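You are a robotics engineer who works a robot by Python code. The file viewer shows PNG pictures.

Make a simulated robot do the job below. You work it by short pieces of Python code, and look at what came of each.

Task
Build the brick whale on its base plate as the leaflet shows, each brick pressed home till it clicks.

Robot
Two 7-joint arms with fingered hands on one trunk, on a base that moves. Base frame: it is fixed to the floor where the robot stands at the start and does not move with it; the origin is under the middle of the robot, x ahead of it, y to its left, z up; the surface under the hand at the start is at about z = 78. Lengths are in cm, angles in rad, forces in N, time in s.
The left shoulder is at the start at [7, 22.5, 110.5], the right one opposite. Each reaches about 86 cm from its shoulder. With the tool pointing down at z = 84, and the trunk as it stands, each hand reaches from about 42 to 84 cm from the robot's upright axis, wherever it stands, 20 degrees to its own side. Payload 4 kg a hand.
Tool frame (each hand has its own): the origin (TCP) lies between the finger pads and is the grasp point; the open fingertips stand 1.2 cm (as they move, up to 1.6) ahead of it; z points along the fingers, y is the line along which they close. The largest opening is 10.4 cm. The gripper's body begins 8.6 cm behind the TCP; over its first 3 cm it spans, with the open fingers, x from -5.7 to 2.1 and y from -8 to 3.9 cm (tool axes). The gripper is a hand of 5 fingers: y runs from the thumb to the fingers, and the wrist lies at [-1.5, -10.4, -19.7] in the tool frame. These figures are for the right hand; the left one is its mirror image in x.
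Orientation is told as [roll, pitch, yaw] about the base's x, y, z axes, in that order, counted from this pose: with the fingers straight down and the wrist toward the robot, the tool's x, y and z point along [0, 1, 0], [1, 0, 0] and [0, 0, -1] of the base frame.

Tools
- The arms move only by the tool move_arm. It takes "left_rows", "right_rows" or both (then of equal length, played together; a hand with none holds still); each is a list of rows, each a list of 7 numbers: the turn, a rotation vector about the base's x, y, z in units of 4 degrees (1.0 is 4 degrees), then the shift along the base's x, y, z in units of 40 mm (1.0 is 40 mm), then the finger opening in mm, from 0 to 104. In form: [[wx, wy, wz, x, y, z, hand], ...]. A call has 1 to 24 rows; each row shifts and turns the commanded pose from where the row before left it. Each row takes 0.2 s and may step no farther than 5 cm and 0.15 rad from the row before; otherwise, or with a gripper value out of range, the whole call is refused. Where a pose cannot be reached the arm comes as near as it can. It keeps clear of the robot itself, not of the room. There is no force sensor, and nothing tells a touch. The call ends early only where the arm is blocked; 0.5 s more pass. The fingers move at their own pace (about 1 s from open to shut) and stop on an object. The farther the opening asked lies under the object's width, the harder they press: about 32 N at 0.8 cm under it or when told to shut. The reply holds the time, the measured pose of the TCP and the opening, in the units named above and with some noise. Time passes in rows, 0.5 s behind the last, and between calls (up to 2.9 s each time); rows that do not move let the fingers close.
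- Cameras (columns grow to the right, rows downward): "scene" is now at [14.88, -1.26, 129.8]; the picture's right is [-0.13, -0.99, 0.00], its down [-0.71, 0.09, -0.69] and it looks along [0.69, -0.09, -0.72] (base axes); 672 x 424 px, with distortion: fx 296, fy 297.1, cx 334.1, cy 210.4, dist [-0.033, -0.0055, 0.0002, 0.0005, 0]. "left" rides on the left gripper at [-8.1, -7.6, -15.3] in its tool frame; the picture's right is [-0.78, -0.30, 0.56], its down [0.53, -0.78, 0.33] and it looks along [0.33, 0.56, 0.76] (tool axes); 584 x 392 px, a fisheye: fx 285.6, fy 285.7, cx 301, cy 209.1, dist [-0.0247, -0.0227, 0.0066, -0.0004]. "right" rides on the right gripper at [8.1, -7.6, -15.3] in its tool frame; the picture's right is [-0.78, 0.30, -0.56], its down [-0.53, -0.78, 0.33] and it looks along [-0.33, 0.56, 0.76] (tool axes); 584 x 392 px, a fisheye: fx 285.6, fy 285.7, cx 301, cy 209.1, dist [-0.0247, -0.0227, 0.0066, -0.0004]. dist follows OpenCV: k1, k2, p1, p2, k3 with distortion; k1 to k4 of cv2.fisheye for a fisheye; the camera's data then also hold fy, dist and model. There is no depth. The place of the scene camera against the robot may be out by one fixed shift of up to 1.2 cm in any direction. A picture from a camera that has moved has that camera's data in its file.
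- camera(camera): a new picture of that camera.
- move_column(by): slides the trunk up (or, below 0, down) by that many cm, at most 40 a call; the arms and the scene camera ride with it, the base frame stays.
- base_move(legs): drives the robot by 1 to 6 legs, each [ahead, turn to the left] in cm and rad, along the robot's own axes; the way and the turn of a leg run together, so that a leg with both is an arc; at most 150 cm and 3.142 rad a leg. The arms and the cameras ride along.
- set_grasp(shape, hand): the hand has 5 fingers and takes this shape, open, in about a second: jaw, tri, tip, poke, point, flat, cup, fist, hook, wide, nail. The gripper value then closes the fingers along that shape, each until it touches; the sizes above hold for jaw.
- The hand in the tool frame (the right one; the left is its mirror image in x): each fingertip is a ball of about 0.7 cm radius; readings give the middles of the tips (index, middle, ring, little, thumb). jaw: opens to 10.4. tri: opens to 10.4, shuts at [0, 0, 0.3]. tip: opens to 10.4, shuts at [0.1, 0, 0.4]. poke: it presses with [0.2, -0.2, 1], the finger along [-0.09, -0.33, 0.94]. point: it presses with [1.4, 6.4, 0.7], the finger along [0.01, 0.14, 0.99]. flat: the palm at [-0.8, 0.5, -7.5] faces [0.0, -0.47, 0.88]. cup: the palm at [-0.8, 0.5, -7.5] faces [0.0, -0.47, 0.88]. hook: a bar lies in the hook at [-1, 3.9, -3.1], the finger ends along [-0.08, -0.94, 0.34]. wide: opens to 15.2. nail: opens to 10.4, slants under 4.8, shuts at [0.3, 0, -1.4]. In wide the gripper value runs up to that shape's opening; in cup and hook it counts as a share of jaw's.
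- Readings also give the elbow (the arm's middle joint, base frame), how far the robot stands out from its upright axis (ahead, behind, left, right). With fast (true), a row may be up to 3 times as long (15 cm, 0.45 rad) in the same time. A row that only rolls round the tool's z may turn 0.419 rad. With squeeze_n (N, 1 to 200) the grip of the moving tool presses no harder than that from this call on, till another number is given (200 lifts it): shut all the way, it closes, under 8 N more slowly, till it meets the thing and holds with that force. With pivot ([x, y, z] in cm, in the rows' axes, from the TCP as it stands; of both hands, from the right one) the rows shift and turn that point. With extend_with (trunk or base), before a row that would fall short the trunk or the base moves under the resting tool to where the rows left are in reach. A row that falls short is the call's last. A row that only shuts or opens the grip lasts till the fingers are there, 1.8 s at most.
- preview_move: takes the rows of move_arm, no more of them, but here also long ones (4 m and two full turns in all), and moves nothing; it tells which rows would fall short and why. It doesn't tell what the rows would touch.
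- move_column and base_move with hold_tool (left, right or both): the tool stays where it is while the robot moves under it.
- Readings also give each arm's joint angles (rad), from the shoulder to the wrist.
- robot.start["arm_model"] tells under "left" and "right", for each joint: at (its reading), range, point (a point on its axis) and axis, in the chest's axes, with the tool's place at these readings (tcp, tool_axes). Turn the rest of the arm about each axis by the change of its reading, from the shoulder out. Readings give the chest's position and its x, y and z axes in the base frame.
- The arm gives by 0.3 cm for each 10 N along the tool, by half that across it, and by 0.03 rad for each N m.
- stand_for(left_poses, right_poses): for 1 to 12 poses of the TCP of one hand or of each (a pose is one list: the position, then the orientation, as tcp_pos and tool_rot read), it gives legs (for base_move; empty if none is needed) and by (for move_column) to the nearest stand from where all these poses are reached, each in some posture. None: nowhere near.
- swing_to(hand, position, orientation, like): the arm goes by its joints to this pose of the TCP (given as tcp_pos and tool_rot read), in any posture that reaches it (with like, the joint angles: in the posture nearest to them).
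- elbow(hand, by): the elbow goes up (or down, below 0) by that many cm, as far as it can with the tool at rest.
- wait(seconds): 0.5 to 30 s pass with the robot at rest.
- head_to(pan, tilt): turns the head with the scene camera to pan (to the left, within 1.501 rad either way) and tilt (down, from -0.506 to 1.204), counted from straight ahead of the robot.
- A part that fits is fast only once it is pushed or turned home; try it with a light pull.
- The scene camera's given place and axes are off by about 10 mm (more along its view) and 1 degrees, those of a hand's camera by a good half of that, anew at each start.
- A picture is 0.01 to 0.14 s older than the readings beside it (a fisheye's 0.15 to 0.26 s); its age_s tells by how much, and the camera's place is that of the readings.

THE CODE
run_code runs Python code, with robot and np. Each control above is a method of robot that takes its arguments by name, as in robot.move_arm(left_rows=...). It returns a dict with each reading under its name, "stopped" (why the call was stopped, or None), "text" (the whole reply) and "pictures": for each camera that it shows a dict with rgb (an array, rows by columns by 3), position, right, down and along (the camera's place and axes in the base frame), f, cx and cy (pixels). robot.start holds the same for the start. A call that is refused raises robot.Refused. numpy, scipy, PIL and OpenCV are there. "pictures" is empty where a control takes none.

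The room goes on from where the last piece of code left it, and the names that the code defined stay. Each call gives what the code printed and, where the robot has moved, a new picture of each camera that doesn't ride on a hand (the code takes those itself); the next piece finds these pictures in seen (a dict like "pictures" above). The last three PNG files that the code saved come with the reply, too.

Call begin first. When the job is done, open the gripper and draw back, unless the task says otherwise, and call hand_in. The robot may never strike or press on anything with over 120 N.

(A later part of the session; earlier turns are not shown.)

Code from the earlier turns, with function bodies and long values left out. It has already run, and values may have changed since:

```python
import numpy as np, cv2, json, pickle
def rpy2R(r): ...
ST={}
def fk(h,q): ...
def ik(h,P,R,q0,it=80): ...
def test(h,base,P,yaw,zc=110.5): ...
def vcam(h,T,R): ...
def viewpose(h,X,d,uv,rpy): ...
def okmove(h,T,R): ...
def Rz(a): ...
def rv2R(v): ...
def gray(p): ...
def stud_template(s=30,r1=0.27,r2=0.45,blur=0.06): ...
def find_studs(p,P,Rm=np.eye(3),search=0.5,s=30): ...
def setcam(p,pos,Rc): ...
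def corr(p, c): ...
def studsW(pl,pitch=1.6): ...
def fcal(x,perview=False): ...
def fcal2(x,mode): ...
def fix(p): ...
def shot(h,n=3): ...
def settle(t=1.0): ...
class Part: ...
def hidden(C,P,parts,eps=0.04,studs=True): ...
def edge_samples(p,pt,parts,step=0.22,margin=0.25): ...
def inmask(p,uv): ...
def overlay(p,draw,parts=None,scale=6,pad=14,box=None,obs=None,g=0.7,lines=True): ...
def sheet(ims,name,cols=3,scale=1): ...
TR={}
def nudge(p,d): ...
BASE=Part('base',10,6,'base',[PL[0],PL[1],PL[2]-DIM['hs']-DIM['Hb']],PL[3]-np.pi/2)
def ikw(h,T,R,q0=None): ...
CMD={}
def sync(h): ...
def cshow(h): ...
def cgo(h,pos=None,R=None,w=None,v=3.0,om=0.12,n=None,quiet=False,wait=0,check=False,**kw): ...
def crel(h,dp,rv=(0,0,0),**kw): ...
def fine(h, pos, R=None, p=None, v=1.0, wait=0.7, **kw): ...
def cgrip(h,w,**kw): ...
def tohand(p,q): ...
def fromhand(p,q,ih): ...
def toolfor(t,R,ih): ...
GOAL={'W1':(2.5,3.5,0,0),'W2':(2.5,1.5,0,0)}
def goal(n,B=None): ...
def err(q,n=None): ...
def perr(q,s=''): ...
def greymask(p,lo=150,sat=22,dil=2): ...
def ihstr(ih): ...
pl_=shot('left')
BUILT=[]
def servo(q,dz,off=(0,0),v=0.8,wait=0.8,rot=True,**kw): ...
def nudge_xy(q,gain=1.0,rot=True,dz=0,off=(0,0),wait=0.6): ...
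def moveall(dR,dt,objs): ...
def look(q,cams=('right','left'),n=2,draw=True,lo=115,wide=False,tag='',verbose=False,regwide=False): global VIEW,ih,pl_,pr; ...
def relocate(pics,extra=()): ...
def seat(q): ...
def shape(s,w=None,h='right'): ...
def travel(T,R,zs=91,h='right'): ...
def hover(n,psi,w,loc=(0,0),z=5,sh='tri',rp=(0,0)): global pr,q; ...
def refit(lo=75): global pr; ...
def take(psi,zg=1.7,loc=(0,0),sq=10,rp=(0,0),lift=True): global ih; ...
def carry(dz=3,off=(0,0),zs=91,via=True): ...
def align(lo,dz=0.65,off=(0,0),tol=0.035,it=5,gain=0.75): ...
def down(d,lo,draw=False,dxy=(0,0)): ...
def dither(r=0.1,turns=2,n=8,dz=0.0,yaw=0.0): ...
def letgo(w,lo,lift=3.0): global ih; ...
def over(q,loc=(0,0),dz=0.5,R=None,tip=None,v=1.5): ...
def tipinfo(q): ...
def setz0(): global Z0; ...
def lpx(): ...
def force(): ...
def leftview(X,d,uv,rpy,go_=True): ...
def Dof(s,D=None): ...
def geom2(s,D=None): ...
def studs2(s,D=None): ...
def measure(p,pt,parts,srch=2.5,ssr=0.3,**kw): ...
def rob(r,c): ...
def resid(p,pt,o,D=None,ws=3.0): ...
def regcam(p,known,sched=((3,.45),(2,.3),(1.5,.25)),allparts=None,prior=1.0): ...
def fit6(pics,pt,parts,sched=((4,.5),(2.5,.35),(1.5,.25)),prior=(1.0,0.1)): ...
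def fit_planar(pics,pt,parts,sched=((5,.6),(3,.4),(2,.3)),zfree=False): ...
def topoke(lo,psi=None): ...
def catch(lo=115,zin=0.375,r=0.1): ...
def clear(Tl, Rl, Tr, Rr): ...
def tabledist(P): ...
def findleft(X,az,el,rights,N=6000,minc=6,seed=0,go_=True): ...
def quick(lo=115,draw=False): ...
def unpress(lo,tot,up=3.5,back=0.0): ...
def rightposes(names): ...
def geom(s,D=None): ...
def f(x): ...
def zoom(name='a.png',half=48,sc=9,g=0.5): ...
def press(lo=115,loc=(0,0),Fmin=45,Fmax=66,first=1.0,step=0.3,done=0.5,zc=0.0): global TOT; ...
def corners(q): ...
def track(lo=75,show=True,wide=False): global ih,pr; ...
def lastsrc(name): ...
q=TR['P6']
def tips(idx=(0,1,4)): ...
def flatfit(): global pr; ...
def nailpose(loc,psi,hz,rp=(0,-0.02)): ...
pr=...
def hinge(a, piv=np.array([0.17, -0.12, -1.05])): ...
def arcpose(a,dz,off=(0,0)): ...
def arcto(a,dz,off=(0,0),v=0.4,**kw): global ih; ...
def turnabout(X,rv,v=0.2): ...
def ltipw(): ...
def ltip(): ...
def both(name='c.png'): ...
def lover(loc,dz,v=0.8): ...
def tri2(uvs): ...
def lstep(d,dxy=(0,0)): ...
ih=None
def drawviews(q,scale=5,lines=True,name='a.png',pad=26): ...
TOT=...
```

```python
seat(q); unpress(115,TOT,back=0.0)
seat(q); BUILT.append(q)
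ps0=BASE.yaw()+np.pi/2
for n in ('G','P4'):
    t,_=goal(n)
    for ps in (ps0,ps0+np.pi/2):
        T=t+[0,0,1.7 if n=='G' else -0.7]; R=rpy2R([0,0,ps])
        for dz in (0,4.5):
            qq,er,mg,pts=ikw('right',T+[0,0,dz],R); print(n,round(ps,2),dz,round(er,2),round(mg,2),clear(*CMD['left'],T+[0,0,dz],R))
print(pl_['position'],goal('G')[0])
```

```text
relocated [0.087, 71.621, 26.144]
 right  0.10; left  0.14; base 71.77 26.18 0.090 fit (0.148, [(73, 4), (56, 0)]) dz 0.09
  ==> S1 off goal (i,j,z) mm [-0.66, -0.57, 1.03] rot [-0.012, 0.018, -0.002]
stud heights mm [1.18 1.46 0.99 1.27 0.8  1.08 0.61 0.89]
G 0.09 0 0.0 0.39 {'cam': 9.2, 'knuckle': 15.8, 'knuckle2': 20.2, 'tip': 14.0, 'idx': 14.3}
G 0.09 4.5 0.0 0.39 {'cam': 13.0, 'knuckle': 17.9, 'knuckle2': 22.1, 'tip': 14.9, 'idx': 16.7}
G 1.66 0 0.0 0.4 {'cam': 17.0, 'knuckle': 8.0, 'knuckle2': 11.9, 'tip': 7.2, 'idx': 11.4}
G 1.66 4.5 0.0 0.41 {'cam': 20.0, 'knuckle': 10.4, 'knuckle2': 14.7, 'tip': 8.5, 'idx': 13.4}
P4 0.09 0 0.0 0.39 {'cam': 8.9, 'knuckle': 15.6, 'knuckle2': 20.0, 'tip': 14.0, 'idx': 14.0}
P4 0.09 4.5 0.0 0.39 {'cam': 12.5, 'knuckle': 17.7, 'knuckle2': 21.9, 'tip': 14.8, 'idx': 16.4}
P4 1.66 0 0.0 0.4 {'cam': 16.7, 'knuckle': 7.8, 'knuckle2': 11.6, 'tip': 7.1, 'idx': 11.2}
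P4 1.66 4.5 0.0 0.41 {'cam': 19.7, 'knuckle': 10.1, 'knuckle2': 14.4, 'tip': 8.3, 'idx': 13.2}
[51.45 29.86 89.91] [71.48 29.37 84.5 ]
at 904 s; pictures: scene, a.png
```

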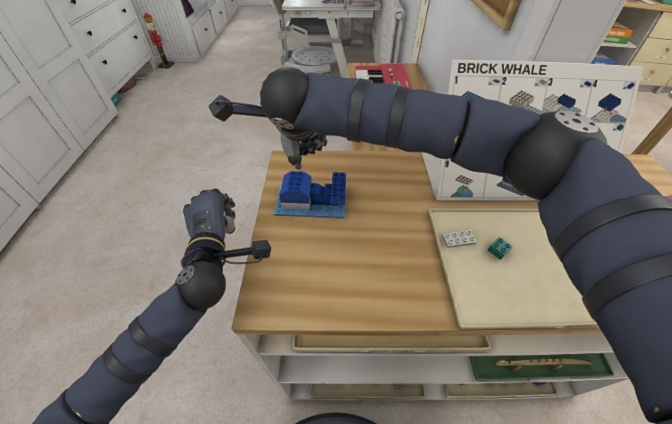

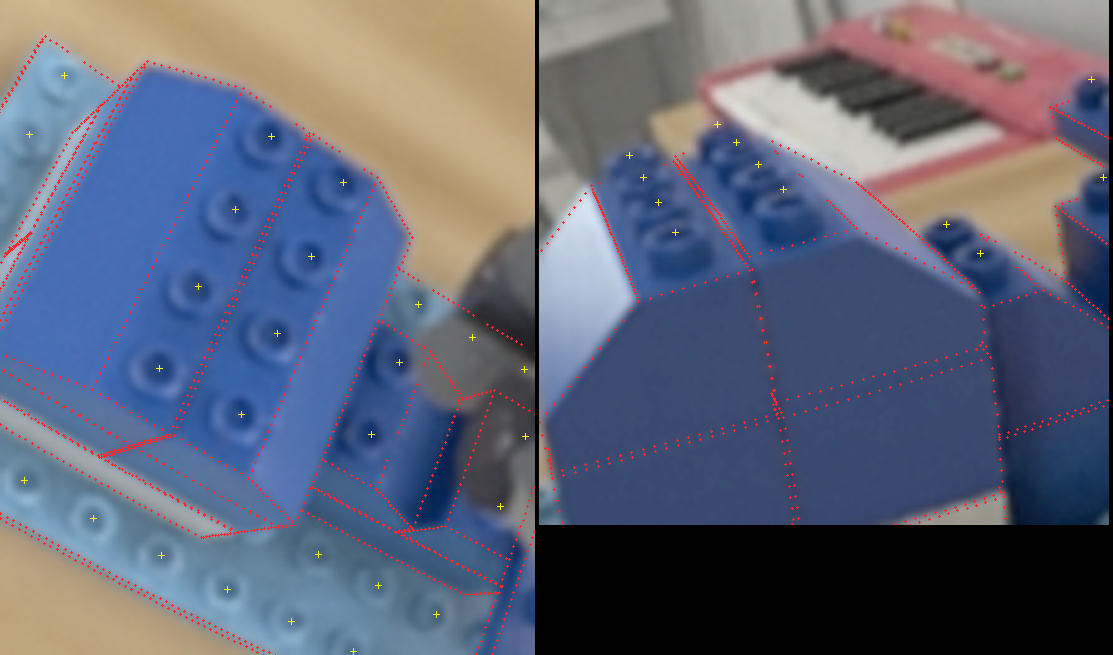

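```python
BUILT.remove(q); seat(q); look(q,regwide=True,draw=False); print(corners(q).round(1))
seat(q); look(q,draw=False); print(corners(q).round(1)); zoom('a.png',half=52,sc=8); seat(q); BUILT.append(q)
```

```text
right  0.10; left  0.14; base 71.77 26.18 0.090 fit (0.145, [(73, 4), (55, 0)]) dz 0.09
  ==> S1 off goal (i,j,z) mm [-0.68, -0.64, 1.05] rot [-0.013, 0.018, -0.003]
[1.2 1.5 1.  1.3 0.8 1.1 0.6 0.9]
 right  0.10; left  0.14; base 71.77 26.18 0.090 fit (0.152, [(72, 4), (56, 0)]) dz 0.09
  ==> S1 off goal (i,j,z) mm [-0.64, -0.53, 1.0] rot [-0.011, 0.017, -0.001]
[1.1 1.4 0.9 1.2 0.8 1.  0.6 0.9]
at 904 s; pictures: a.png
```

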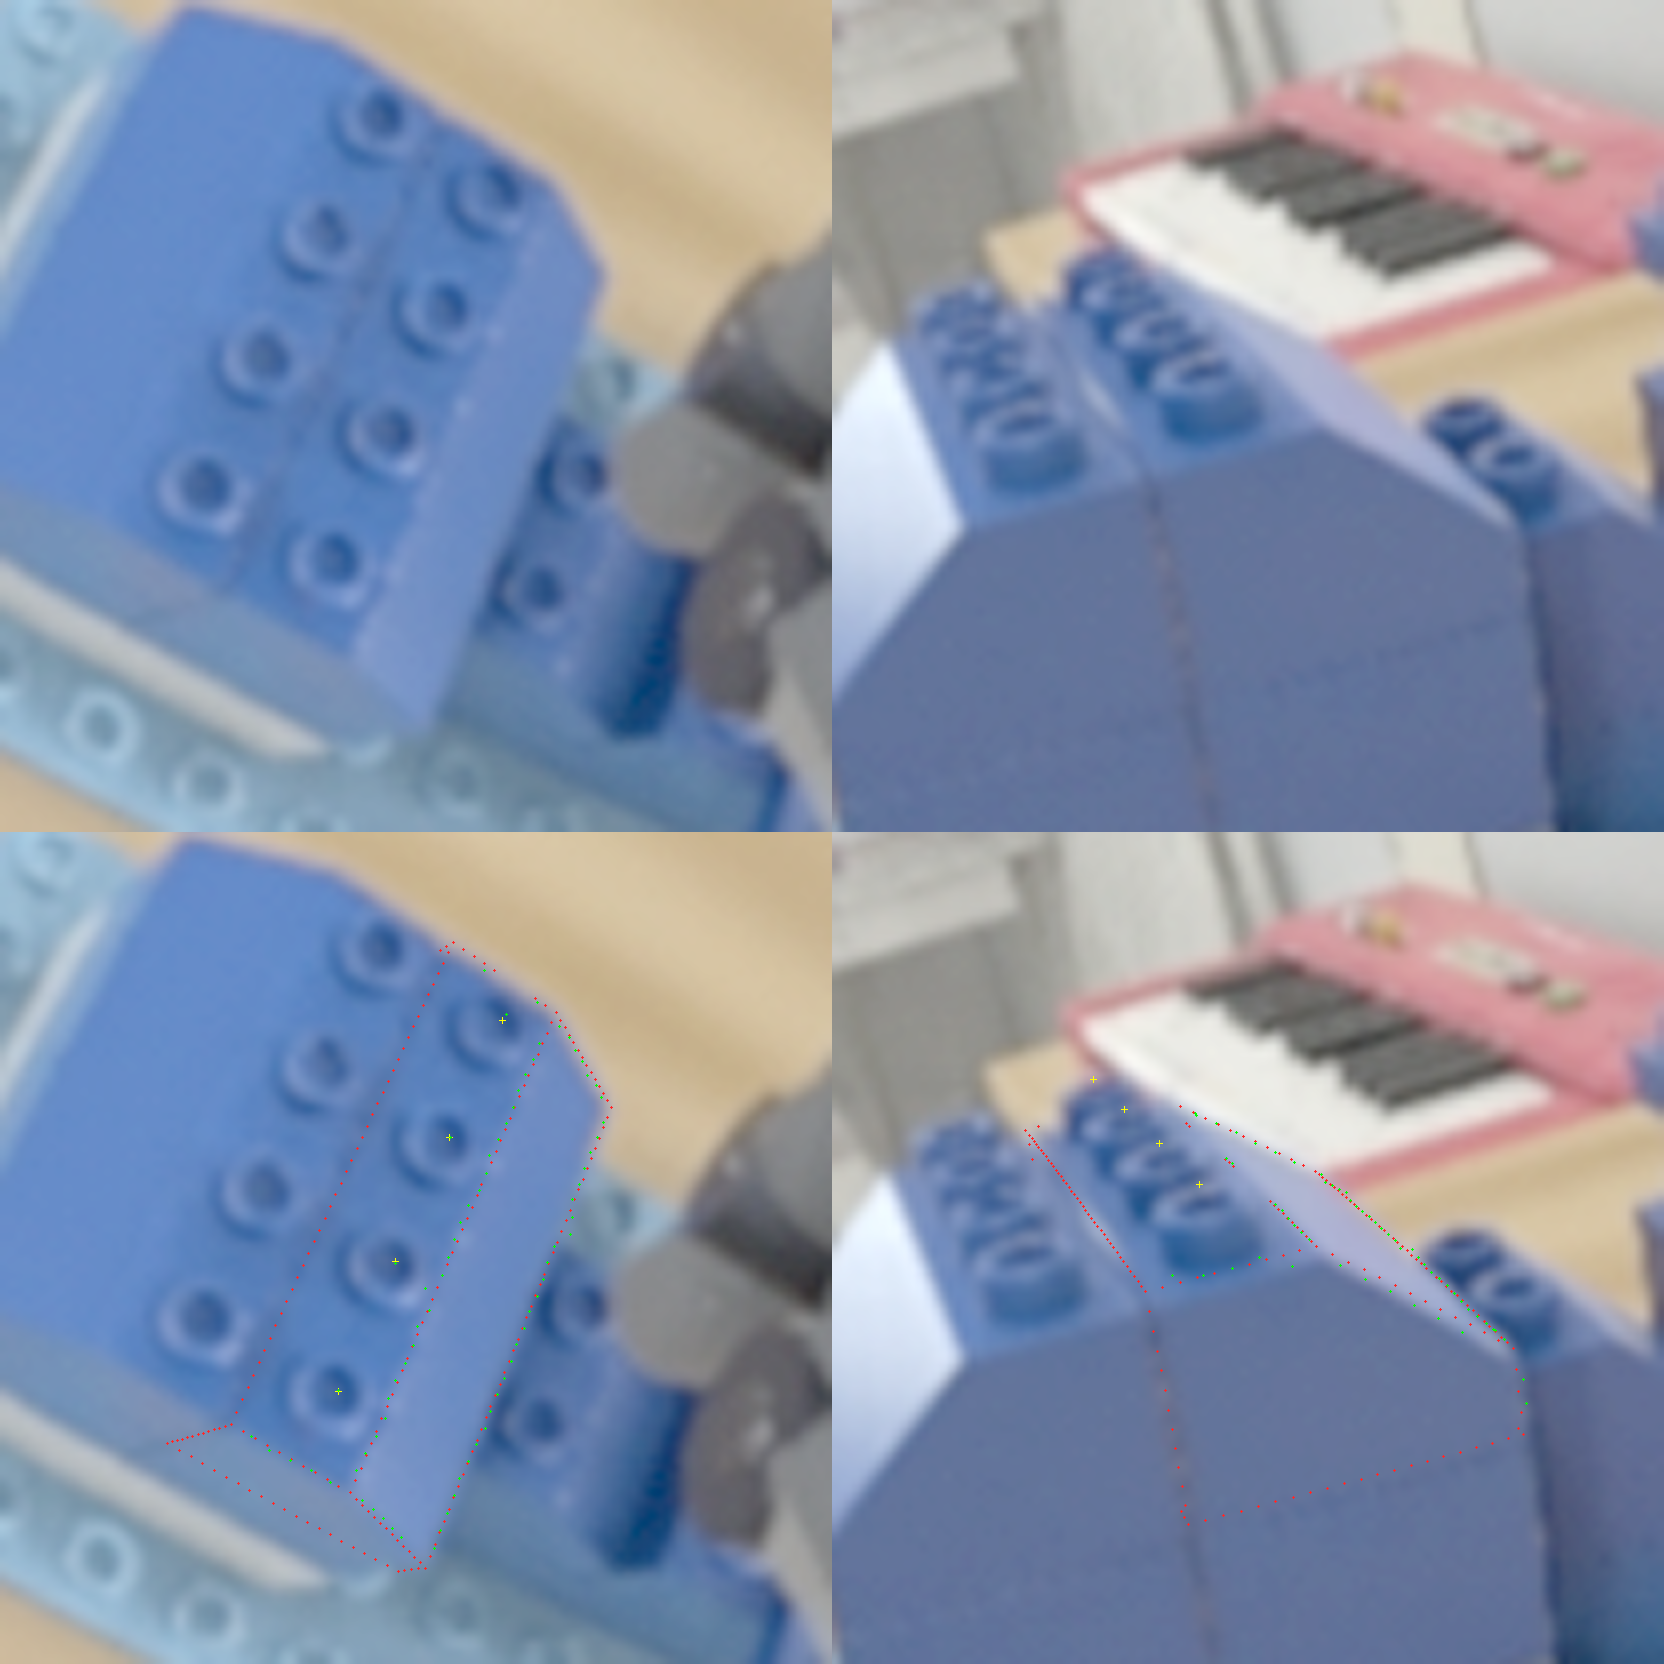

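```python
crel('right',[-3,-8,2],quiet=True)
crel('left',[1.0,0,3.0],v=1.5,quiet=True)
GOAL['G']=(2.5,2.5,5.76,np.pi)
hover('G',TR['G'].yaw(),46,z=4.5,sh='tri'); print(tips())
take(q.yaw(),zg=1.5,sq=8,rp=(0,-0.015)); print(tips())
```

```text
width 4.49 [[0.91, 2.98, 0.43], [-0.93, 2.97, 0.39], [-2.54, -0.7, -5.47], [-3.72, -0.89, -6.23], [-0.04, -3.02, 0.25]]
right at [ 63.45 -15.01  83.2 ] [0.005, 0.003, 0.824] | off cmd [-0.05 -0.27  0.17] [0.001, 0.006, 0.006] w 4.54 q [1.3, 1.4, -1.5, 1.9, 1.6, -0.8, -0.2]
(0.156, 92) G t=[63.426 -14.671 78.534] rpy=[0.000 0.000 0.816] moved [-0.07  0.07  0.  ]
[[ 2.69  0.73  4.13]
 [ 2.69 -1.11  4.16]
 [-3.3  -0.27  4.33]]
(0.13, 89) G t=[63.535 -14.638 78.534] rpy=[0.000 0.000 0.817] moved [0.11 0.03 0.  ]
right at [ 63.59 -14.57  80.18] [0.003, -0.015, 0.823] | off cmd [ 0.03 -0.14  0.14] [0.004, 0.01, 0.009] w 4.54 q [1.2, 1.4, -1.5, 1.9, 1.6, -0.7, -0.2]
width 2.79 [[0.78, 2.19, 0.46], [-0.88, 2.01, 0.45], [-2.41, -0.69, -5.71], [-3.61, -0.9, -6.39], [0.02, -2.15, 0.3]]
(0.161, [(48, 4)]) in hand [-0.003, -0.036, 1.507] [-0.01, 0.024, -0.034] w 2.71 [[0.8, 2.06, 0.41], [-0.88, 2.01, 0.45], [0.02, -2.15, 0.3]] G t=[63.478 -14.622 78.627] rpy=[-0.007 0.010 0.788]
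(0.204, [(48, 4)]) in hand [-0.006, -0.088, 1.455] [-0.019, 0.013, -0.026] w 2.59 [[0.8, 2.06, 0.41], [-0.88, 2.01, 0.45], [0.02, -2.15, 0.3]] G t=[63.437 -14.667 84.227] rpy=[-0.017 -0.002 0.796]
[[ 2.11  0.84  1.09]
 [ 2.11 -0.84  1.02]
 [-2.08 -0.05  1.13]]
at 921 s; pictures: scene, a.png
```

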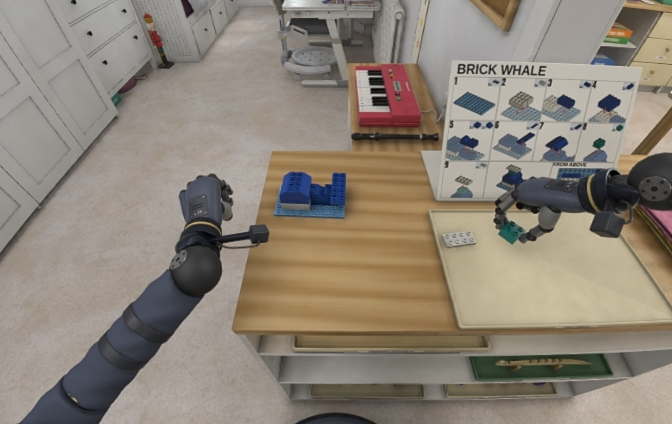

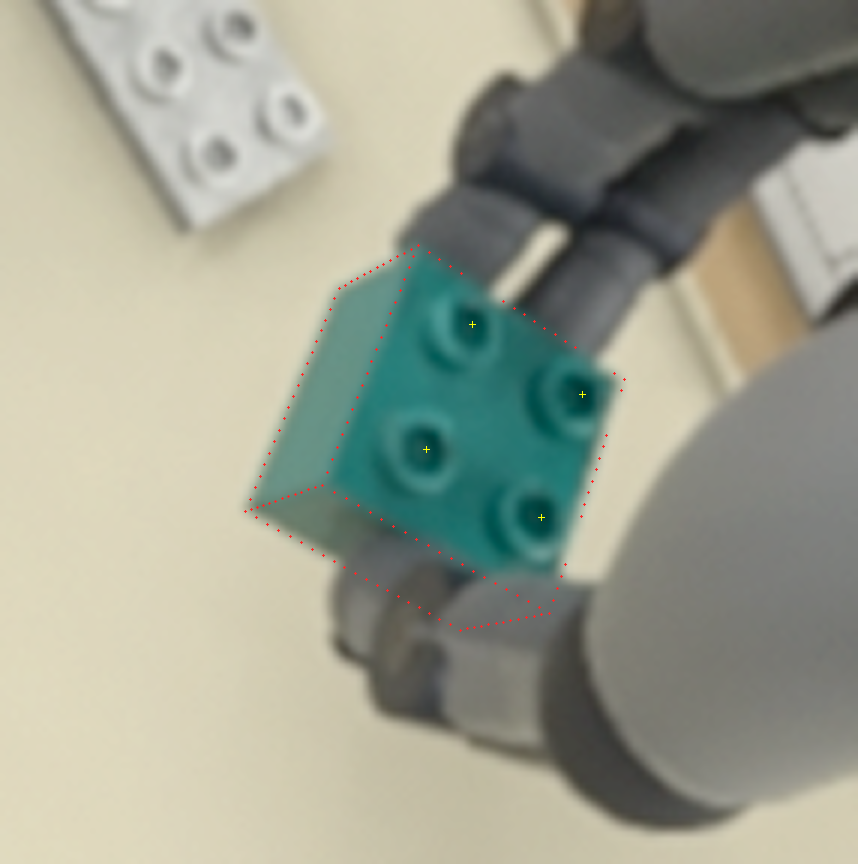

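```python
t,R=goal('G'); T,Rt=toolfor(t+[0,0,0.3],R,ih); print(clear(*CMD['left'],T,Rt),clear(*CMD['left'],T+[0,0,4.5],Rt))
assert min(clear(*CMD['left'],T,Rt).values())>5
carry(dz=3)
relocate([shot('right',1),shot('left',1)]); look(q,regwide=True,wide=True,draw=False)
servo(q,1.3); look(q); print(tips())
```

```text
{'cam': 15.1, 'knuckle': 6.6, 'knuckle2': 9.6, 'tip': 6.2, 'idx': 10.2} {'cam': 17.9, 'knuckle': 8.2, 'knuckle2': 12.2, 'tip': 7.2, 'idx': 11.7}
tool [71.49 29.44 88.96] [ 0.02 -0.01  1.69]
right at [71.45 29.46 89.11] [0.024, -0.009, 1.691] | off cmd [-0.04  0.02  0.15] [-0.005, 0.005, 0.004] w 2.58 q [1.4, -0.0, -1.3, 0.7, 1.8, -1.2, -0.9]
 right  0.11; left  0.16; base 71.86 26.13 0.092 fit (0.129, [(50, 4), (34, 0)]) in hand [-0.048, -0.067, 1.557] [-0.014, 0.021, -0.036] w 2.58 dz 0.12
  ==> G off goal (i,j,z) mm [-0.33, -1.23, 30.18] rot [-0.008, -0.017, -0.007]
 right  0.11; left  0.14; base 71.88 26.10 0.092 fit (0.143, [(52, 4), (30, 0)]) in hand [-0.101, -0.015, 1.617] [-0.022, 0.013, -0.03] w 2.58 dz 0.14
  ==> G off goal (i,j,z) mm [-0.25, 0.39, 12.62] rot [0.008, 0.008, 0.006]
[[ 2.03  0.94  1.25]
 [ 2.03 -0.74  1.18]
 [-2.15  0.03  1.29]]
at 929 s; pictures: scene, a.png
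```

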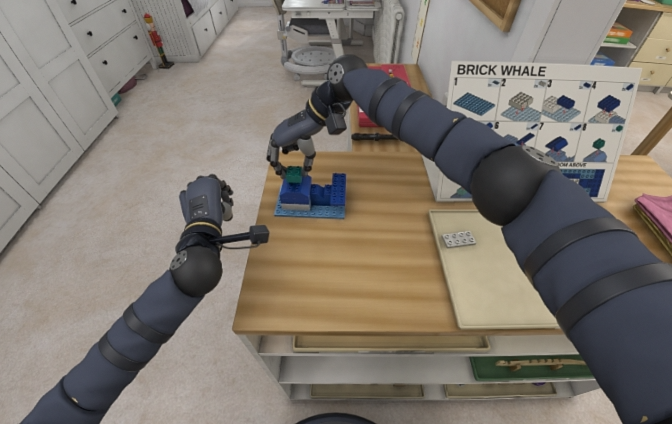

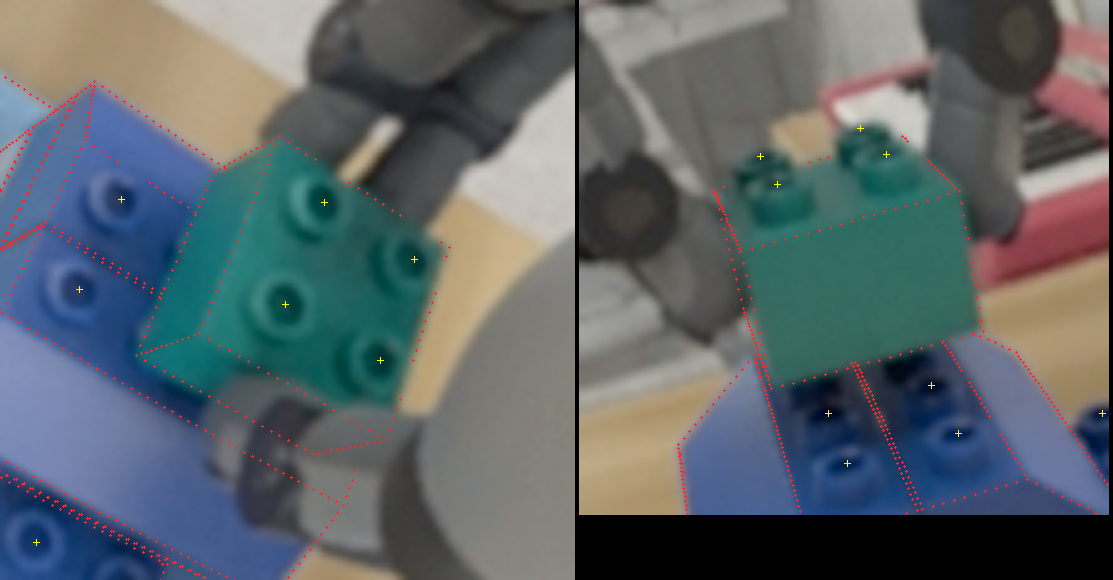

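```python
servo(q,0.7,v=0.5); look(q,draw=False)
print(align(115,0.62,tol=0.045))
catch(115); print(corners(q).round(1))
```

```text
right  0.12; left  0.14; base 71.89 26.11 0.093 fit (0.178, [(43, 4), (34, 2)]) in hand [-0.105, -0.026, 1.582] [-0.029, 0.012, -0.031] w 2.58 dz 0.20
  ==> G off goal (i,j,z) mm [0.88, 0.5, 7.92] rot [0.007, 0.0, 0.005]
 right  0.11; left  0.14; base 71.84 26.14 0.092 fit (0.135, [(43, 4), (33, 3)]) in hand [-0.086, -0.051, 1.589] [-0.024, 0.019, -0.038] w 2.58 dz 0.12
  ==> G off goal (i,j,z) mm [0.18, -0.58, 5.73] rot [0.002, -0.006, -0.001]
 right  0.12; left  0.14; base 71.84 26.14 0.092 fit (0.146, [(42, 4), (32, 2)]) in hand [-0.086, -0.034, 1.598] [-0.021, 0.015, -0.032] w 2.58 dz 0.10
  ==> G off goal (i,j,z) mm [0.83, -0.41, 5.45] rot [-0.001, -0.002, 0.004]
 right  0.11; left  0.14; base 71.84 26.11 0.092 fit (0.142, [(47, 4), (32, 0)]) in hand [-0.014, -0.018, 1.547] [0.007, 0.004, -0.074] w 2.85 dz 0.02
  ==> G off goal (i,j,z) mm [-0.46, -0.09, 5.74] rot [-0.029, 0.009, -0.037]
 right  0.12; left  0.12; base 71.87 26.12 0.092 fit (0.124, [(45, 4), (34, 2)]) in hand [-0.086, -0.064, 1.54] [0.005, 0.014, -0.02] w 2.75 dz 0.04
  ==> G off goal (i,j,z) mm [1.29, 0.75, 6.06] rot [-0.006, -0.001, 0.039]
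 right  0.12; left  0.14; base 71.89 26.09 0.093 fit (0.128, [(48, 4), (33, 2)]) in hand [-0.025, -0.053, 1.547] [0.008, 0.021, -0.031] w 2.90 dz 0.13
  ==> G off goal (i,j,z) mm [-0.4, -0.02, 6.83] rot [-0.009, -0.008, 0.001]
False
 right  0.11; left  0.14; base 71.83 26.15 0.095 fit (0.141, [(43, 4), (32, 3)]) in hand [-0.048, -0.036, 1.488] [-0.003, 0.009, -0.028] w 2.88 dz 0.13
  ==> G off goal (i,j,z) mm [-0.46, 0.19, 3.33] rot [0.003, 0.004, 0.003]
force 0.11987448151321209
[3.3 3.3 3.4 3.3]
at 938 s; pictures: scene, a.png
```

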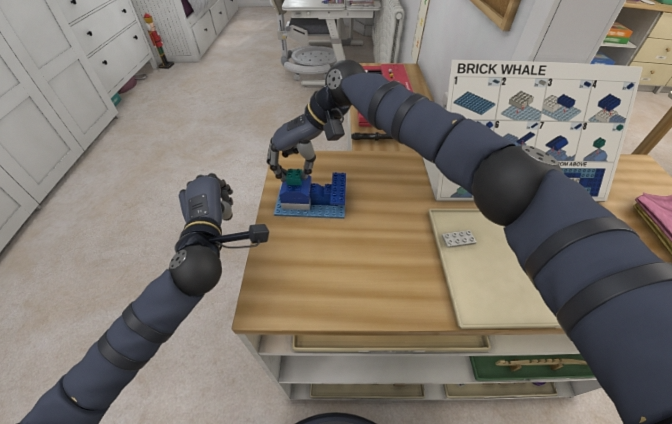

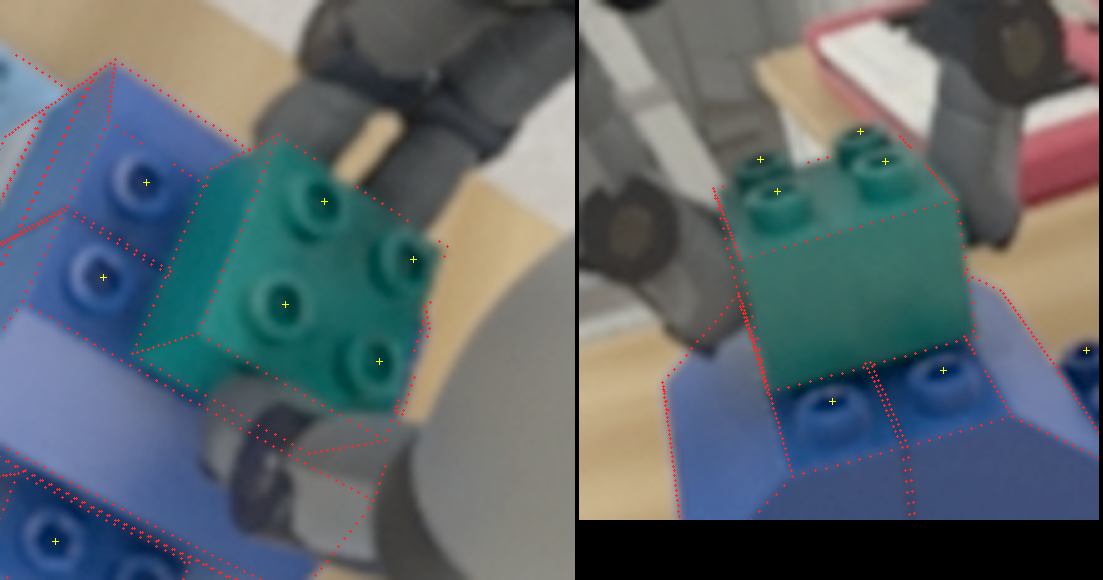

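```python
down(0.18,115); print(corners(q).round(1),force())
for k in range(3):
    d=np.array([-0.5,0.12,0]); crel('right',d,v=0.15,wait=0.5,quiet=True)
    moveall(np.eye(3),d,[BASE]+BUILT); look(q,regwide=True,draw=False)
    e,_=err(q)
    if np.hypot(e[0],e[1])>0.12: break
print(corners(q).round(1),force()); drawviews(q)
```

```text
right  0.11; left  0.13; base 71.84 26.15 0.094 fit (0.121, [(43, 4), (32, 3)]) in hand [-0.057, -0.05, 1.484] [-0.004, 0.002, -0.027] w 2.84 dz 0.29
  ==> G off goal (i,j,z) mm [-0.39, 0.16, 3.13] rot [0.004, 0.011, 0.004]
[3.1 3.  3.2 3.2] 5.351230241318206
 right  0.10; left  0.13; base 71.51 26.30 0.113 fit (0.158, [(44, 4), (31, 3)]) in hand [-0.134, -0.046, 1.492] [-0.015, 0.005, -0.009] w 2.83 dz 0.28
  ==> G off goal (i,j,z) mm [-0.32, 0.21, 3.03] rot [0.015, 0.011, 0.002]
 right  0.10; left  0.12; base 71.06 26.43 0.124 fit (0.128, [(47, 4), (34, 3)]) in hand [-0.09, -0.083, 1.484] [-0.015, 0.009, -0.003] w 2.85 dz 0.27
  ==> G off goal (i,j,z) mm [-0.2, 0.13, 2.94] rot [0.016, 0.006, -0.002]
 right  0.13; left  0.14; base 70.48 26.46 0.110 fit (0.141, [(46, 4), (36, 3)]) in hand [-0.069, -0.077, 1.5] [-0.015, 0.005, -0.016] w 2.85 dz 0.28
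  ==> G off goal (i,j,z) mm [-0.34, 0.11, 2.9] rot [0.016, 0.01, -0.0]
[2.9 2.7 3.1 2.9] 5.116643355457977
at 944 s; pictures: scene, a.png
```

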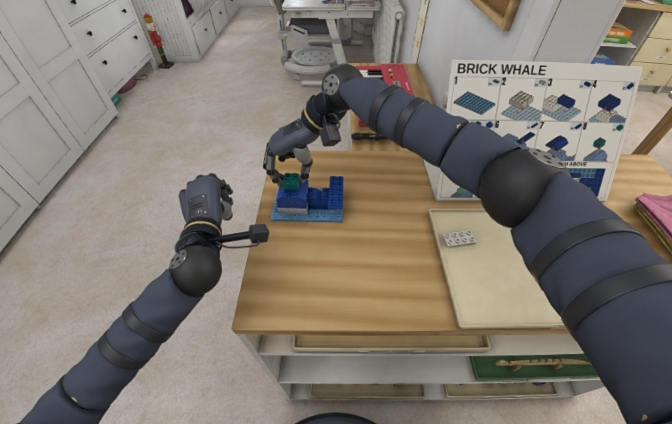

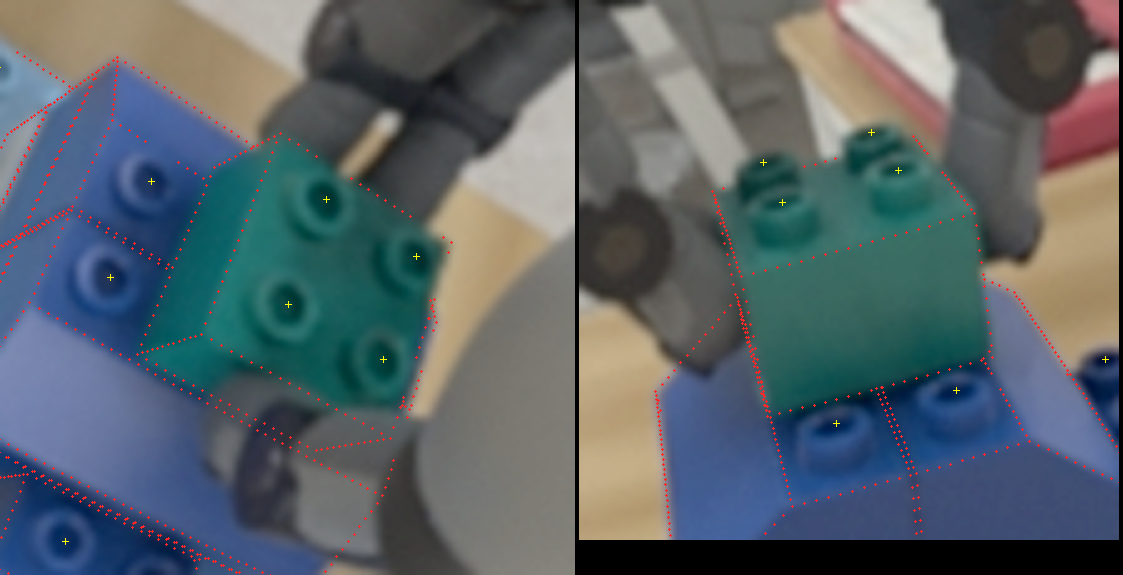

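```python
T=goal('G')[0]+[0,0,2.8]; c=clear(*CMD['left'],T,rpy2R([0,0,0.11])); print(c); assert min(c.values())>5.5
letgo(50,115); topoke(115); print(corners(q).round(1))
def press2(loc=(0,0),Fend=50,first=1.0,zc=0.0,lo=115,step=0.3,slide=0.6):
    global TOT
    over(q,loc,1.0+zc); look(q,lo=lo,draw=False,n=1); over(q,loc,0.25+zc,v=0.5); look(q,lo=lo,draw=False,n=1); setz0(); tipinfo(q)
    TOT=0; d=first
    while True:
        crel('right',[0,0,-d],v=0.25 if TOT==0 else 0.15,wait=0.5,quiet=True); TOT+=d; d=step
        relocate([shot('right',1),shot('left',1)],[q])
        q0=q.copy(); look(q,lo=lo,draw=False,regwide=True); tipinfo(q)
        t=q.R.T@(pr['T']+pr['R']@np.array(ST['right_fingertips'][0])-q.t)
        if force()>Fend-4 or TOT>Fend*0.03+1.1: break
        if np.hypot(t[0]-loc[0],t[1]-loc[1])>slide: print('finger has slid'); break
    print(corners(q).round(1),TOT); drawviews(q,name='b.png')
press2(Fend=50)
```

```text
{'cam': 6.6, 'knuckle': 13.5, 'knuckle2': 18.2, 'tip': 12.3, 'idx': 11.9}
[[0.83, 3.21, 0.42], [-0.76, 3.1, 0.38], [0.03, -3.29, 0.29]]
width 0.0 [[0.33, 0.09, 0.32], [-0.97, -0.37, -4.74], [-2.53, -0.74, -5.49], [-3.68, -0.84, -6.22], [0.65, -0.3, -3.98]]
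 right  0.10; left  0.14; base 70.47 26.43 0.109 fit (0.129, [(71, 3), (48, 3)]) dz 0.11
  ==> G off goal (i,j,z) mm [-0.37, 0.23, 2.98] rot [0.017, 0.016, 0.005]
[3.  2.7 3.2 3. ]
 right  0.10; left  0.14; base 70.45 26.47 0.110 fit (0.099, [(59, 3), (48, 3)]) dz -0.06
  ==> G off goal (i,j,z) mm [-0.44, 0.26, 2.9] rot [0.013, 0.016, 0.005]
 right  0.10; left  0.13; base 70.46 26.43 0.109 fit (0.085, [(56, 3), (48, 2)]) dz 0.06
  ==> G off goal (i,j,z) mm [-0.37, 0.25, 2.85] rot [0.011, 0.014, 0.009]
   tip in part [-0.06  0.09  1.08] tip [0.33, 0.09, 0.32] force ~0 N
 right  0.10; left  0.12; base 70.43 26.49 0.109 fit (0.098, [(53, 2), (45, 2)]) dz 0.55
  ==> G off goal (i,j,z) mm [-0.27, 0.48, 2.43] rot [0.021, 0.016, 0.003]
   tip in part [-0.17  0.12  0.58] tip [0.18, -0.11, 0.36] force ~16 N
 right  0.10; left  0.14; base 70.48 26.50 0.109 fit (0.096, [(52, 2), (58, 2)]) dz 0.64
  ==> G off goal (i,j,z) mm [-0.27, 0.25, -0.04] rot [0.013, 0.001, 0.001]
   tip in part [-0.09  0.09  0.64] tip [0.24, 0.0, 0.33] force ~19 N
 right  0.11; left  0.14; base 70.40 26.48 0.108 fit (0.109, [(54, 2), (43, 2)]) dz 0.91
  ==> G off goal (i,j,z) mm [-0.2, 0.29, -0.06] rot [0.012, -0.003, -0.0]
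   tip in part [-0.11  0.09  0.61] tip [0.24, 0.0, 0.33] force ~28 N
 right  0.11; left  0.14; base 70.44 26.50 0.109 fit (0.108, [(55, 2), (42, 3)]) dz 1.17
  ==> G off goal (i,j,z) mm [-0.22, 0.22, -0.09] rot [0.01, -0.005, 0.006]
   tip in part [-0.26  0.13  0.63] tip [0.1, -0.06, 0.27] force ~37 N
 right  0.10; left  0.13; base 70.41 26.48 0.109 fit (0.088, [(56, 2), (44, 2)]) dz 1.48
  ==> G off goal (i,j,z) mm [-0.2, 0.32, -0.09] rot [0.016, -0.005, -0.002]
   tip in part [-0.14 -0.02  0.66] tip [0.22, 0.06, 0.25] force ~47 N
[ 0.1 -0.2 -0.  -0.3] 2.2
at 964 s; pictures: scene, a.png, b.png
```

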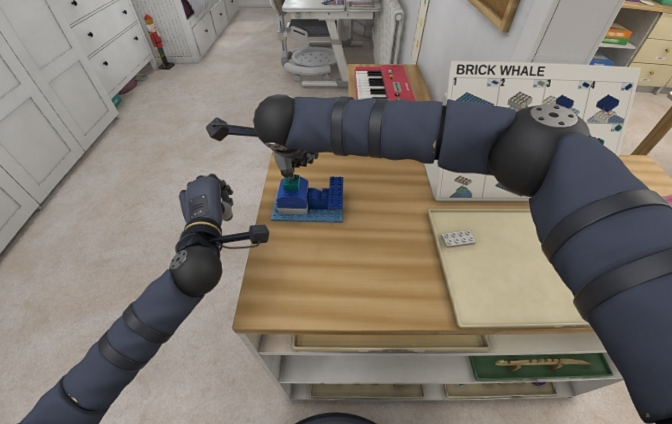

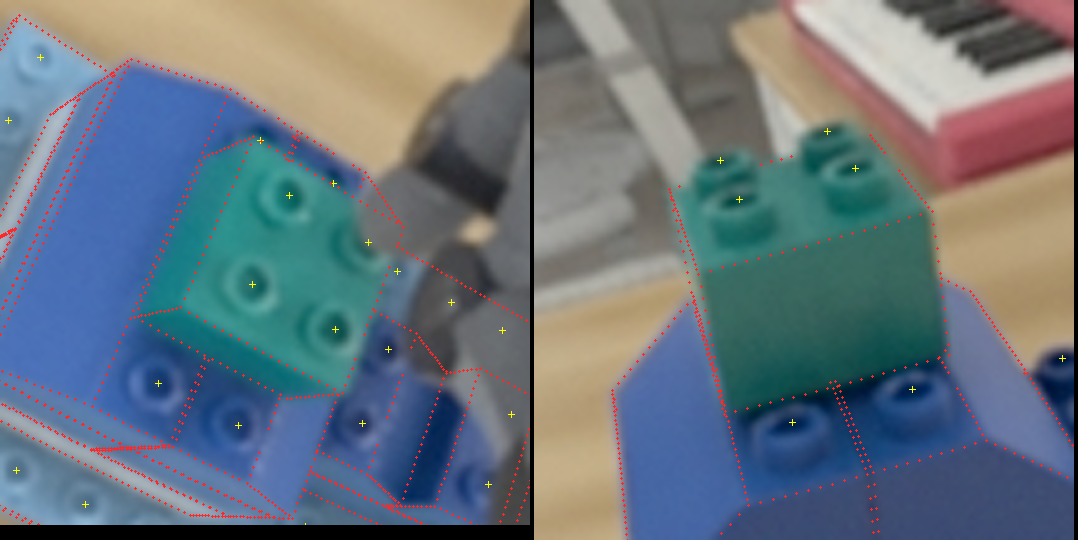

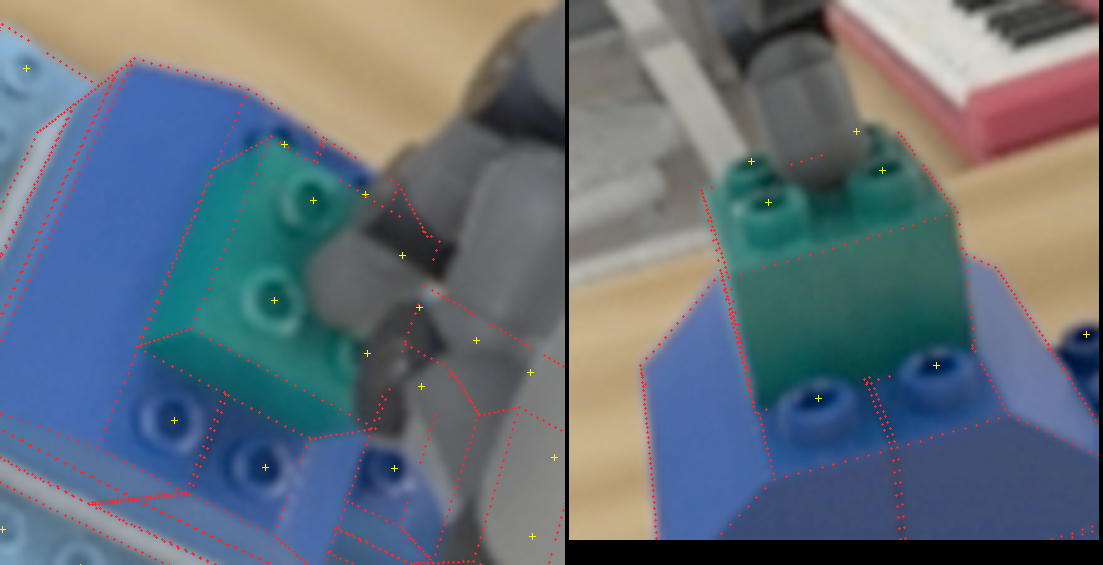

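```python
seat(q); unpress(115,TOT,back=0.35); zoom('b.png',half=45,sc=8)
seat(q); BUILT.append(q)
crel('right',[-3,-8,2],quiet=True)
crel('left',[-1.0,1.5,0.3],v=1.5,quiet=True)
T=goal('P4')[0]+[0,0,-0.6]; print(clear(*CMD['left'],T,rpy2R([0,0,0.11])))
psi=TR['P4'].yaw()+np.pi/2
shape('nail',42)
hover('P4',psi,42,z=2.0,sh='nail'); print(tips((0,4)))
```

```text
relocated [0.089, 71.058, 26.281]
 right  0.10; left  0.13; base 71.17 26.30 0.089 fit (0.156, [(58, 4), (39, 3)]) dz 0.15
  ==> G off goal (i,j,z) mm [-0.17, 0.38, -0.01] rot [0.013, 0.002, 0.003]
stud heights mm [ 0.08 -0.13  0.11 -0.09]
{'cam': 7.4, 'knuckle': 15.4, 'knuckle2': 19.9, 'tip': 14.8, 'idx': 13.4}
width 4.31 [[0.1, 2.83, -1.44], [-0.92, -0.37, -4.76], [-2.55, -0.7, -5.67], [-3.58, -0.92, -6.22], [0.09, -2.98, -1.46]]
width 4.25 [[0.1, 2.83, -1.44], [-0.92, -0.37, -4.76], [-2.55, -0.7, -5.67], [-3.58, -0.92, -6.22], [0.09, -2.98, -1.46]]
right at [65.32 -7.06 80.77] [0.004, 0.004, 0.305] | off cmd [ 0.05 -0.07  0.24] [0.003, 0.005, 0.01] w 4.25 q [1.4, 1.2, -1.7, 2.1, 0.8, -0.9, 1.0]
(0.046, 112) P4 t=[65.290 -6.872 78.534] rpy=[0.000 0.000 -1.270] moved [0.02 0.11 0.  ]
[[ 0.13  2.76  3.7 ]
 [ 0.17 -3.05  3.74]]
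at 977 s; pictures: scene, b.png, a.png
```

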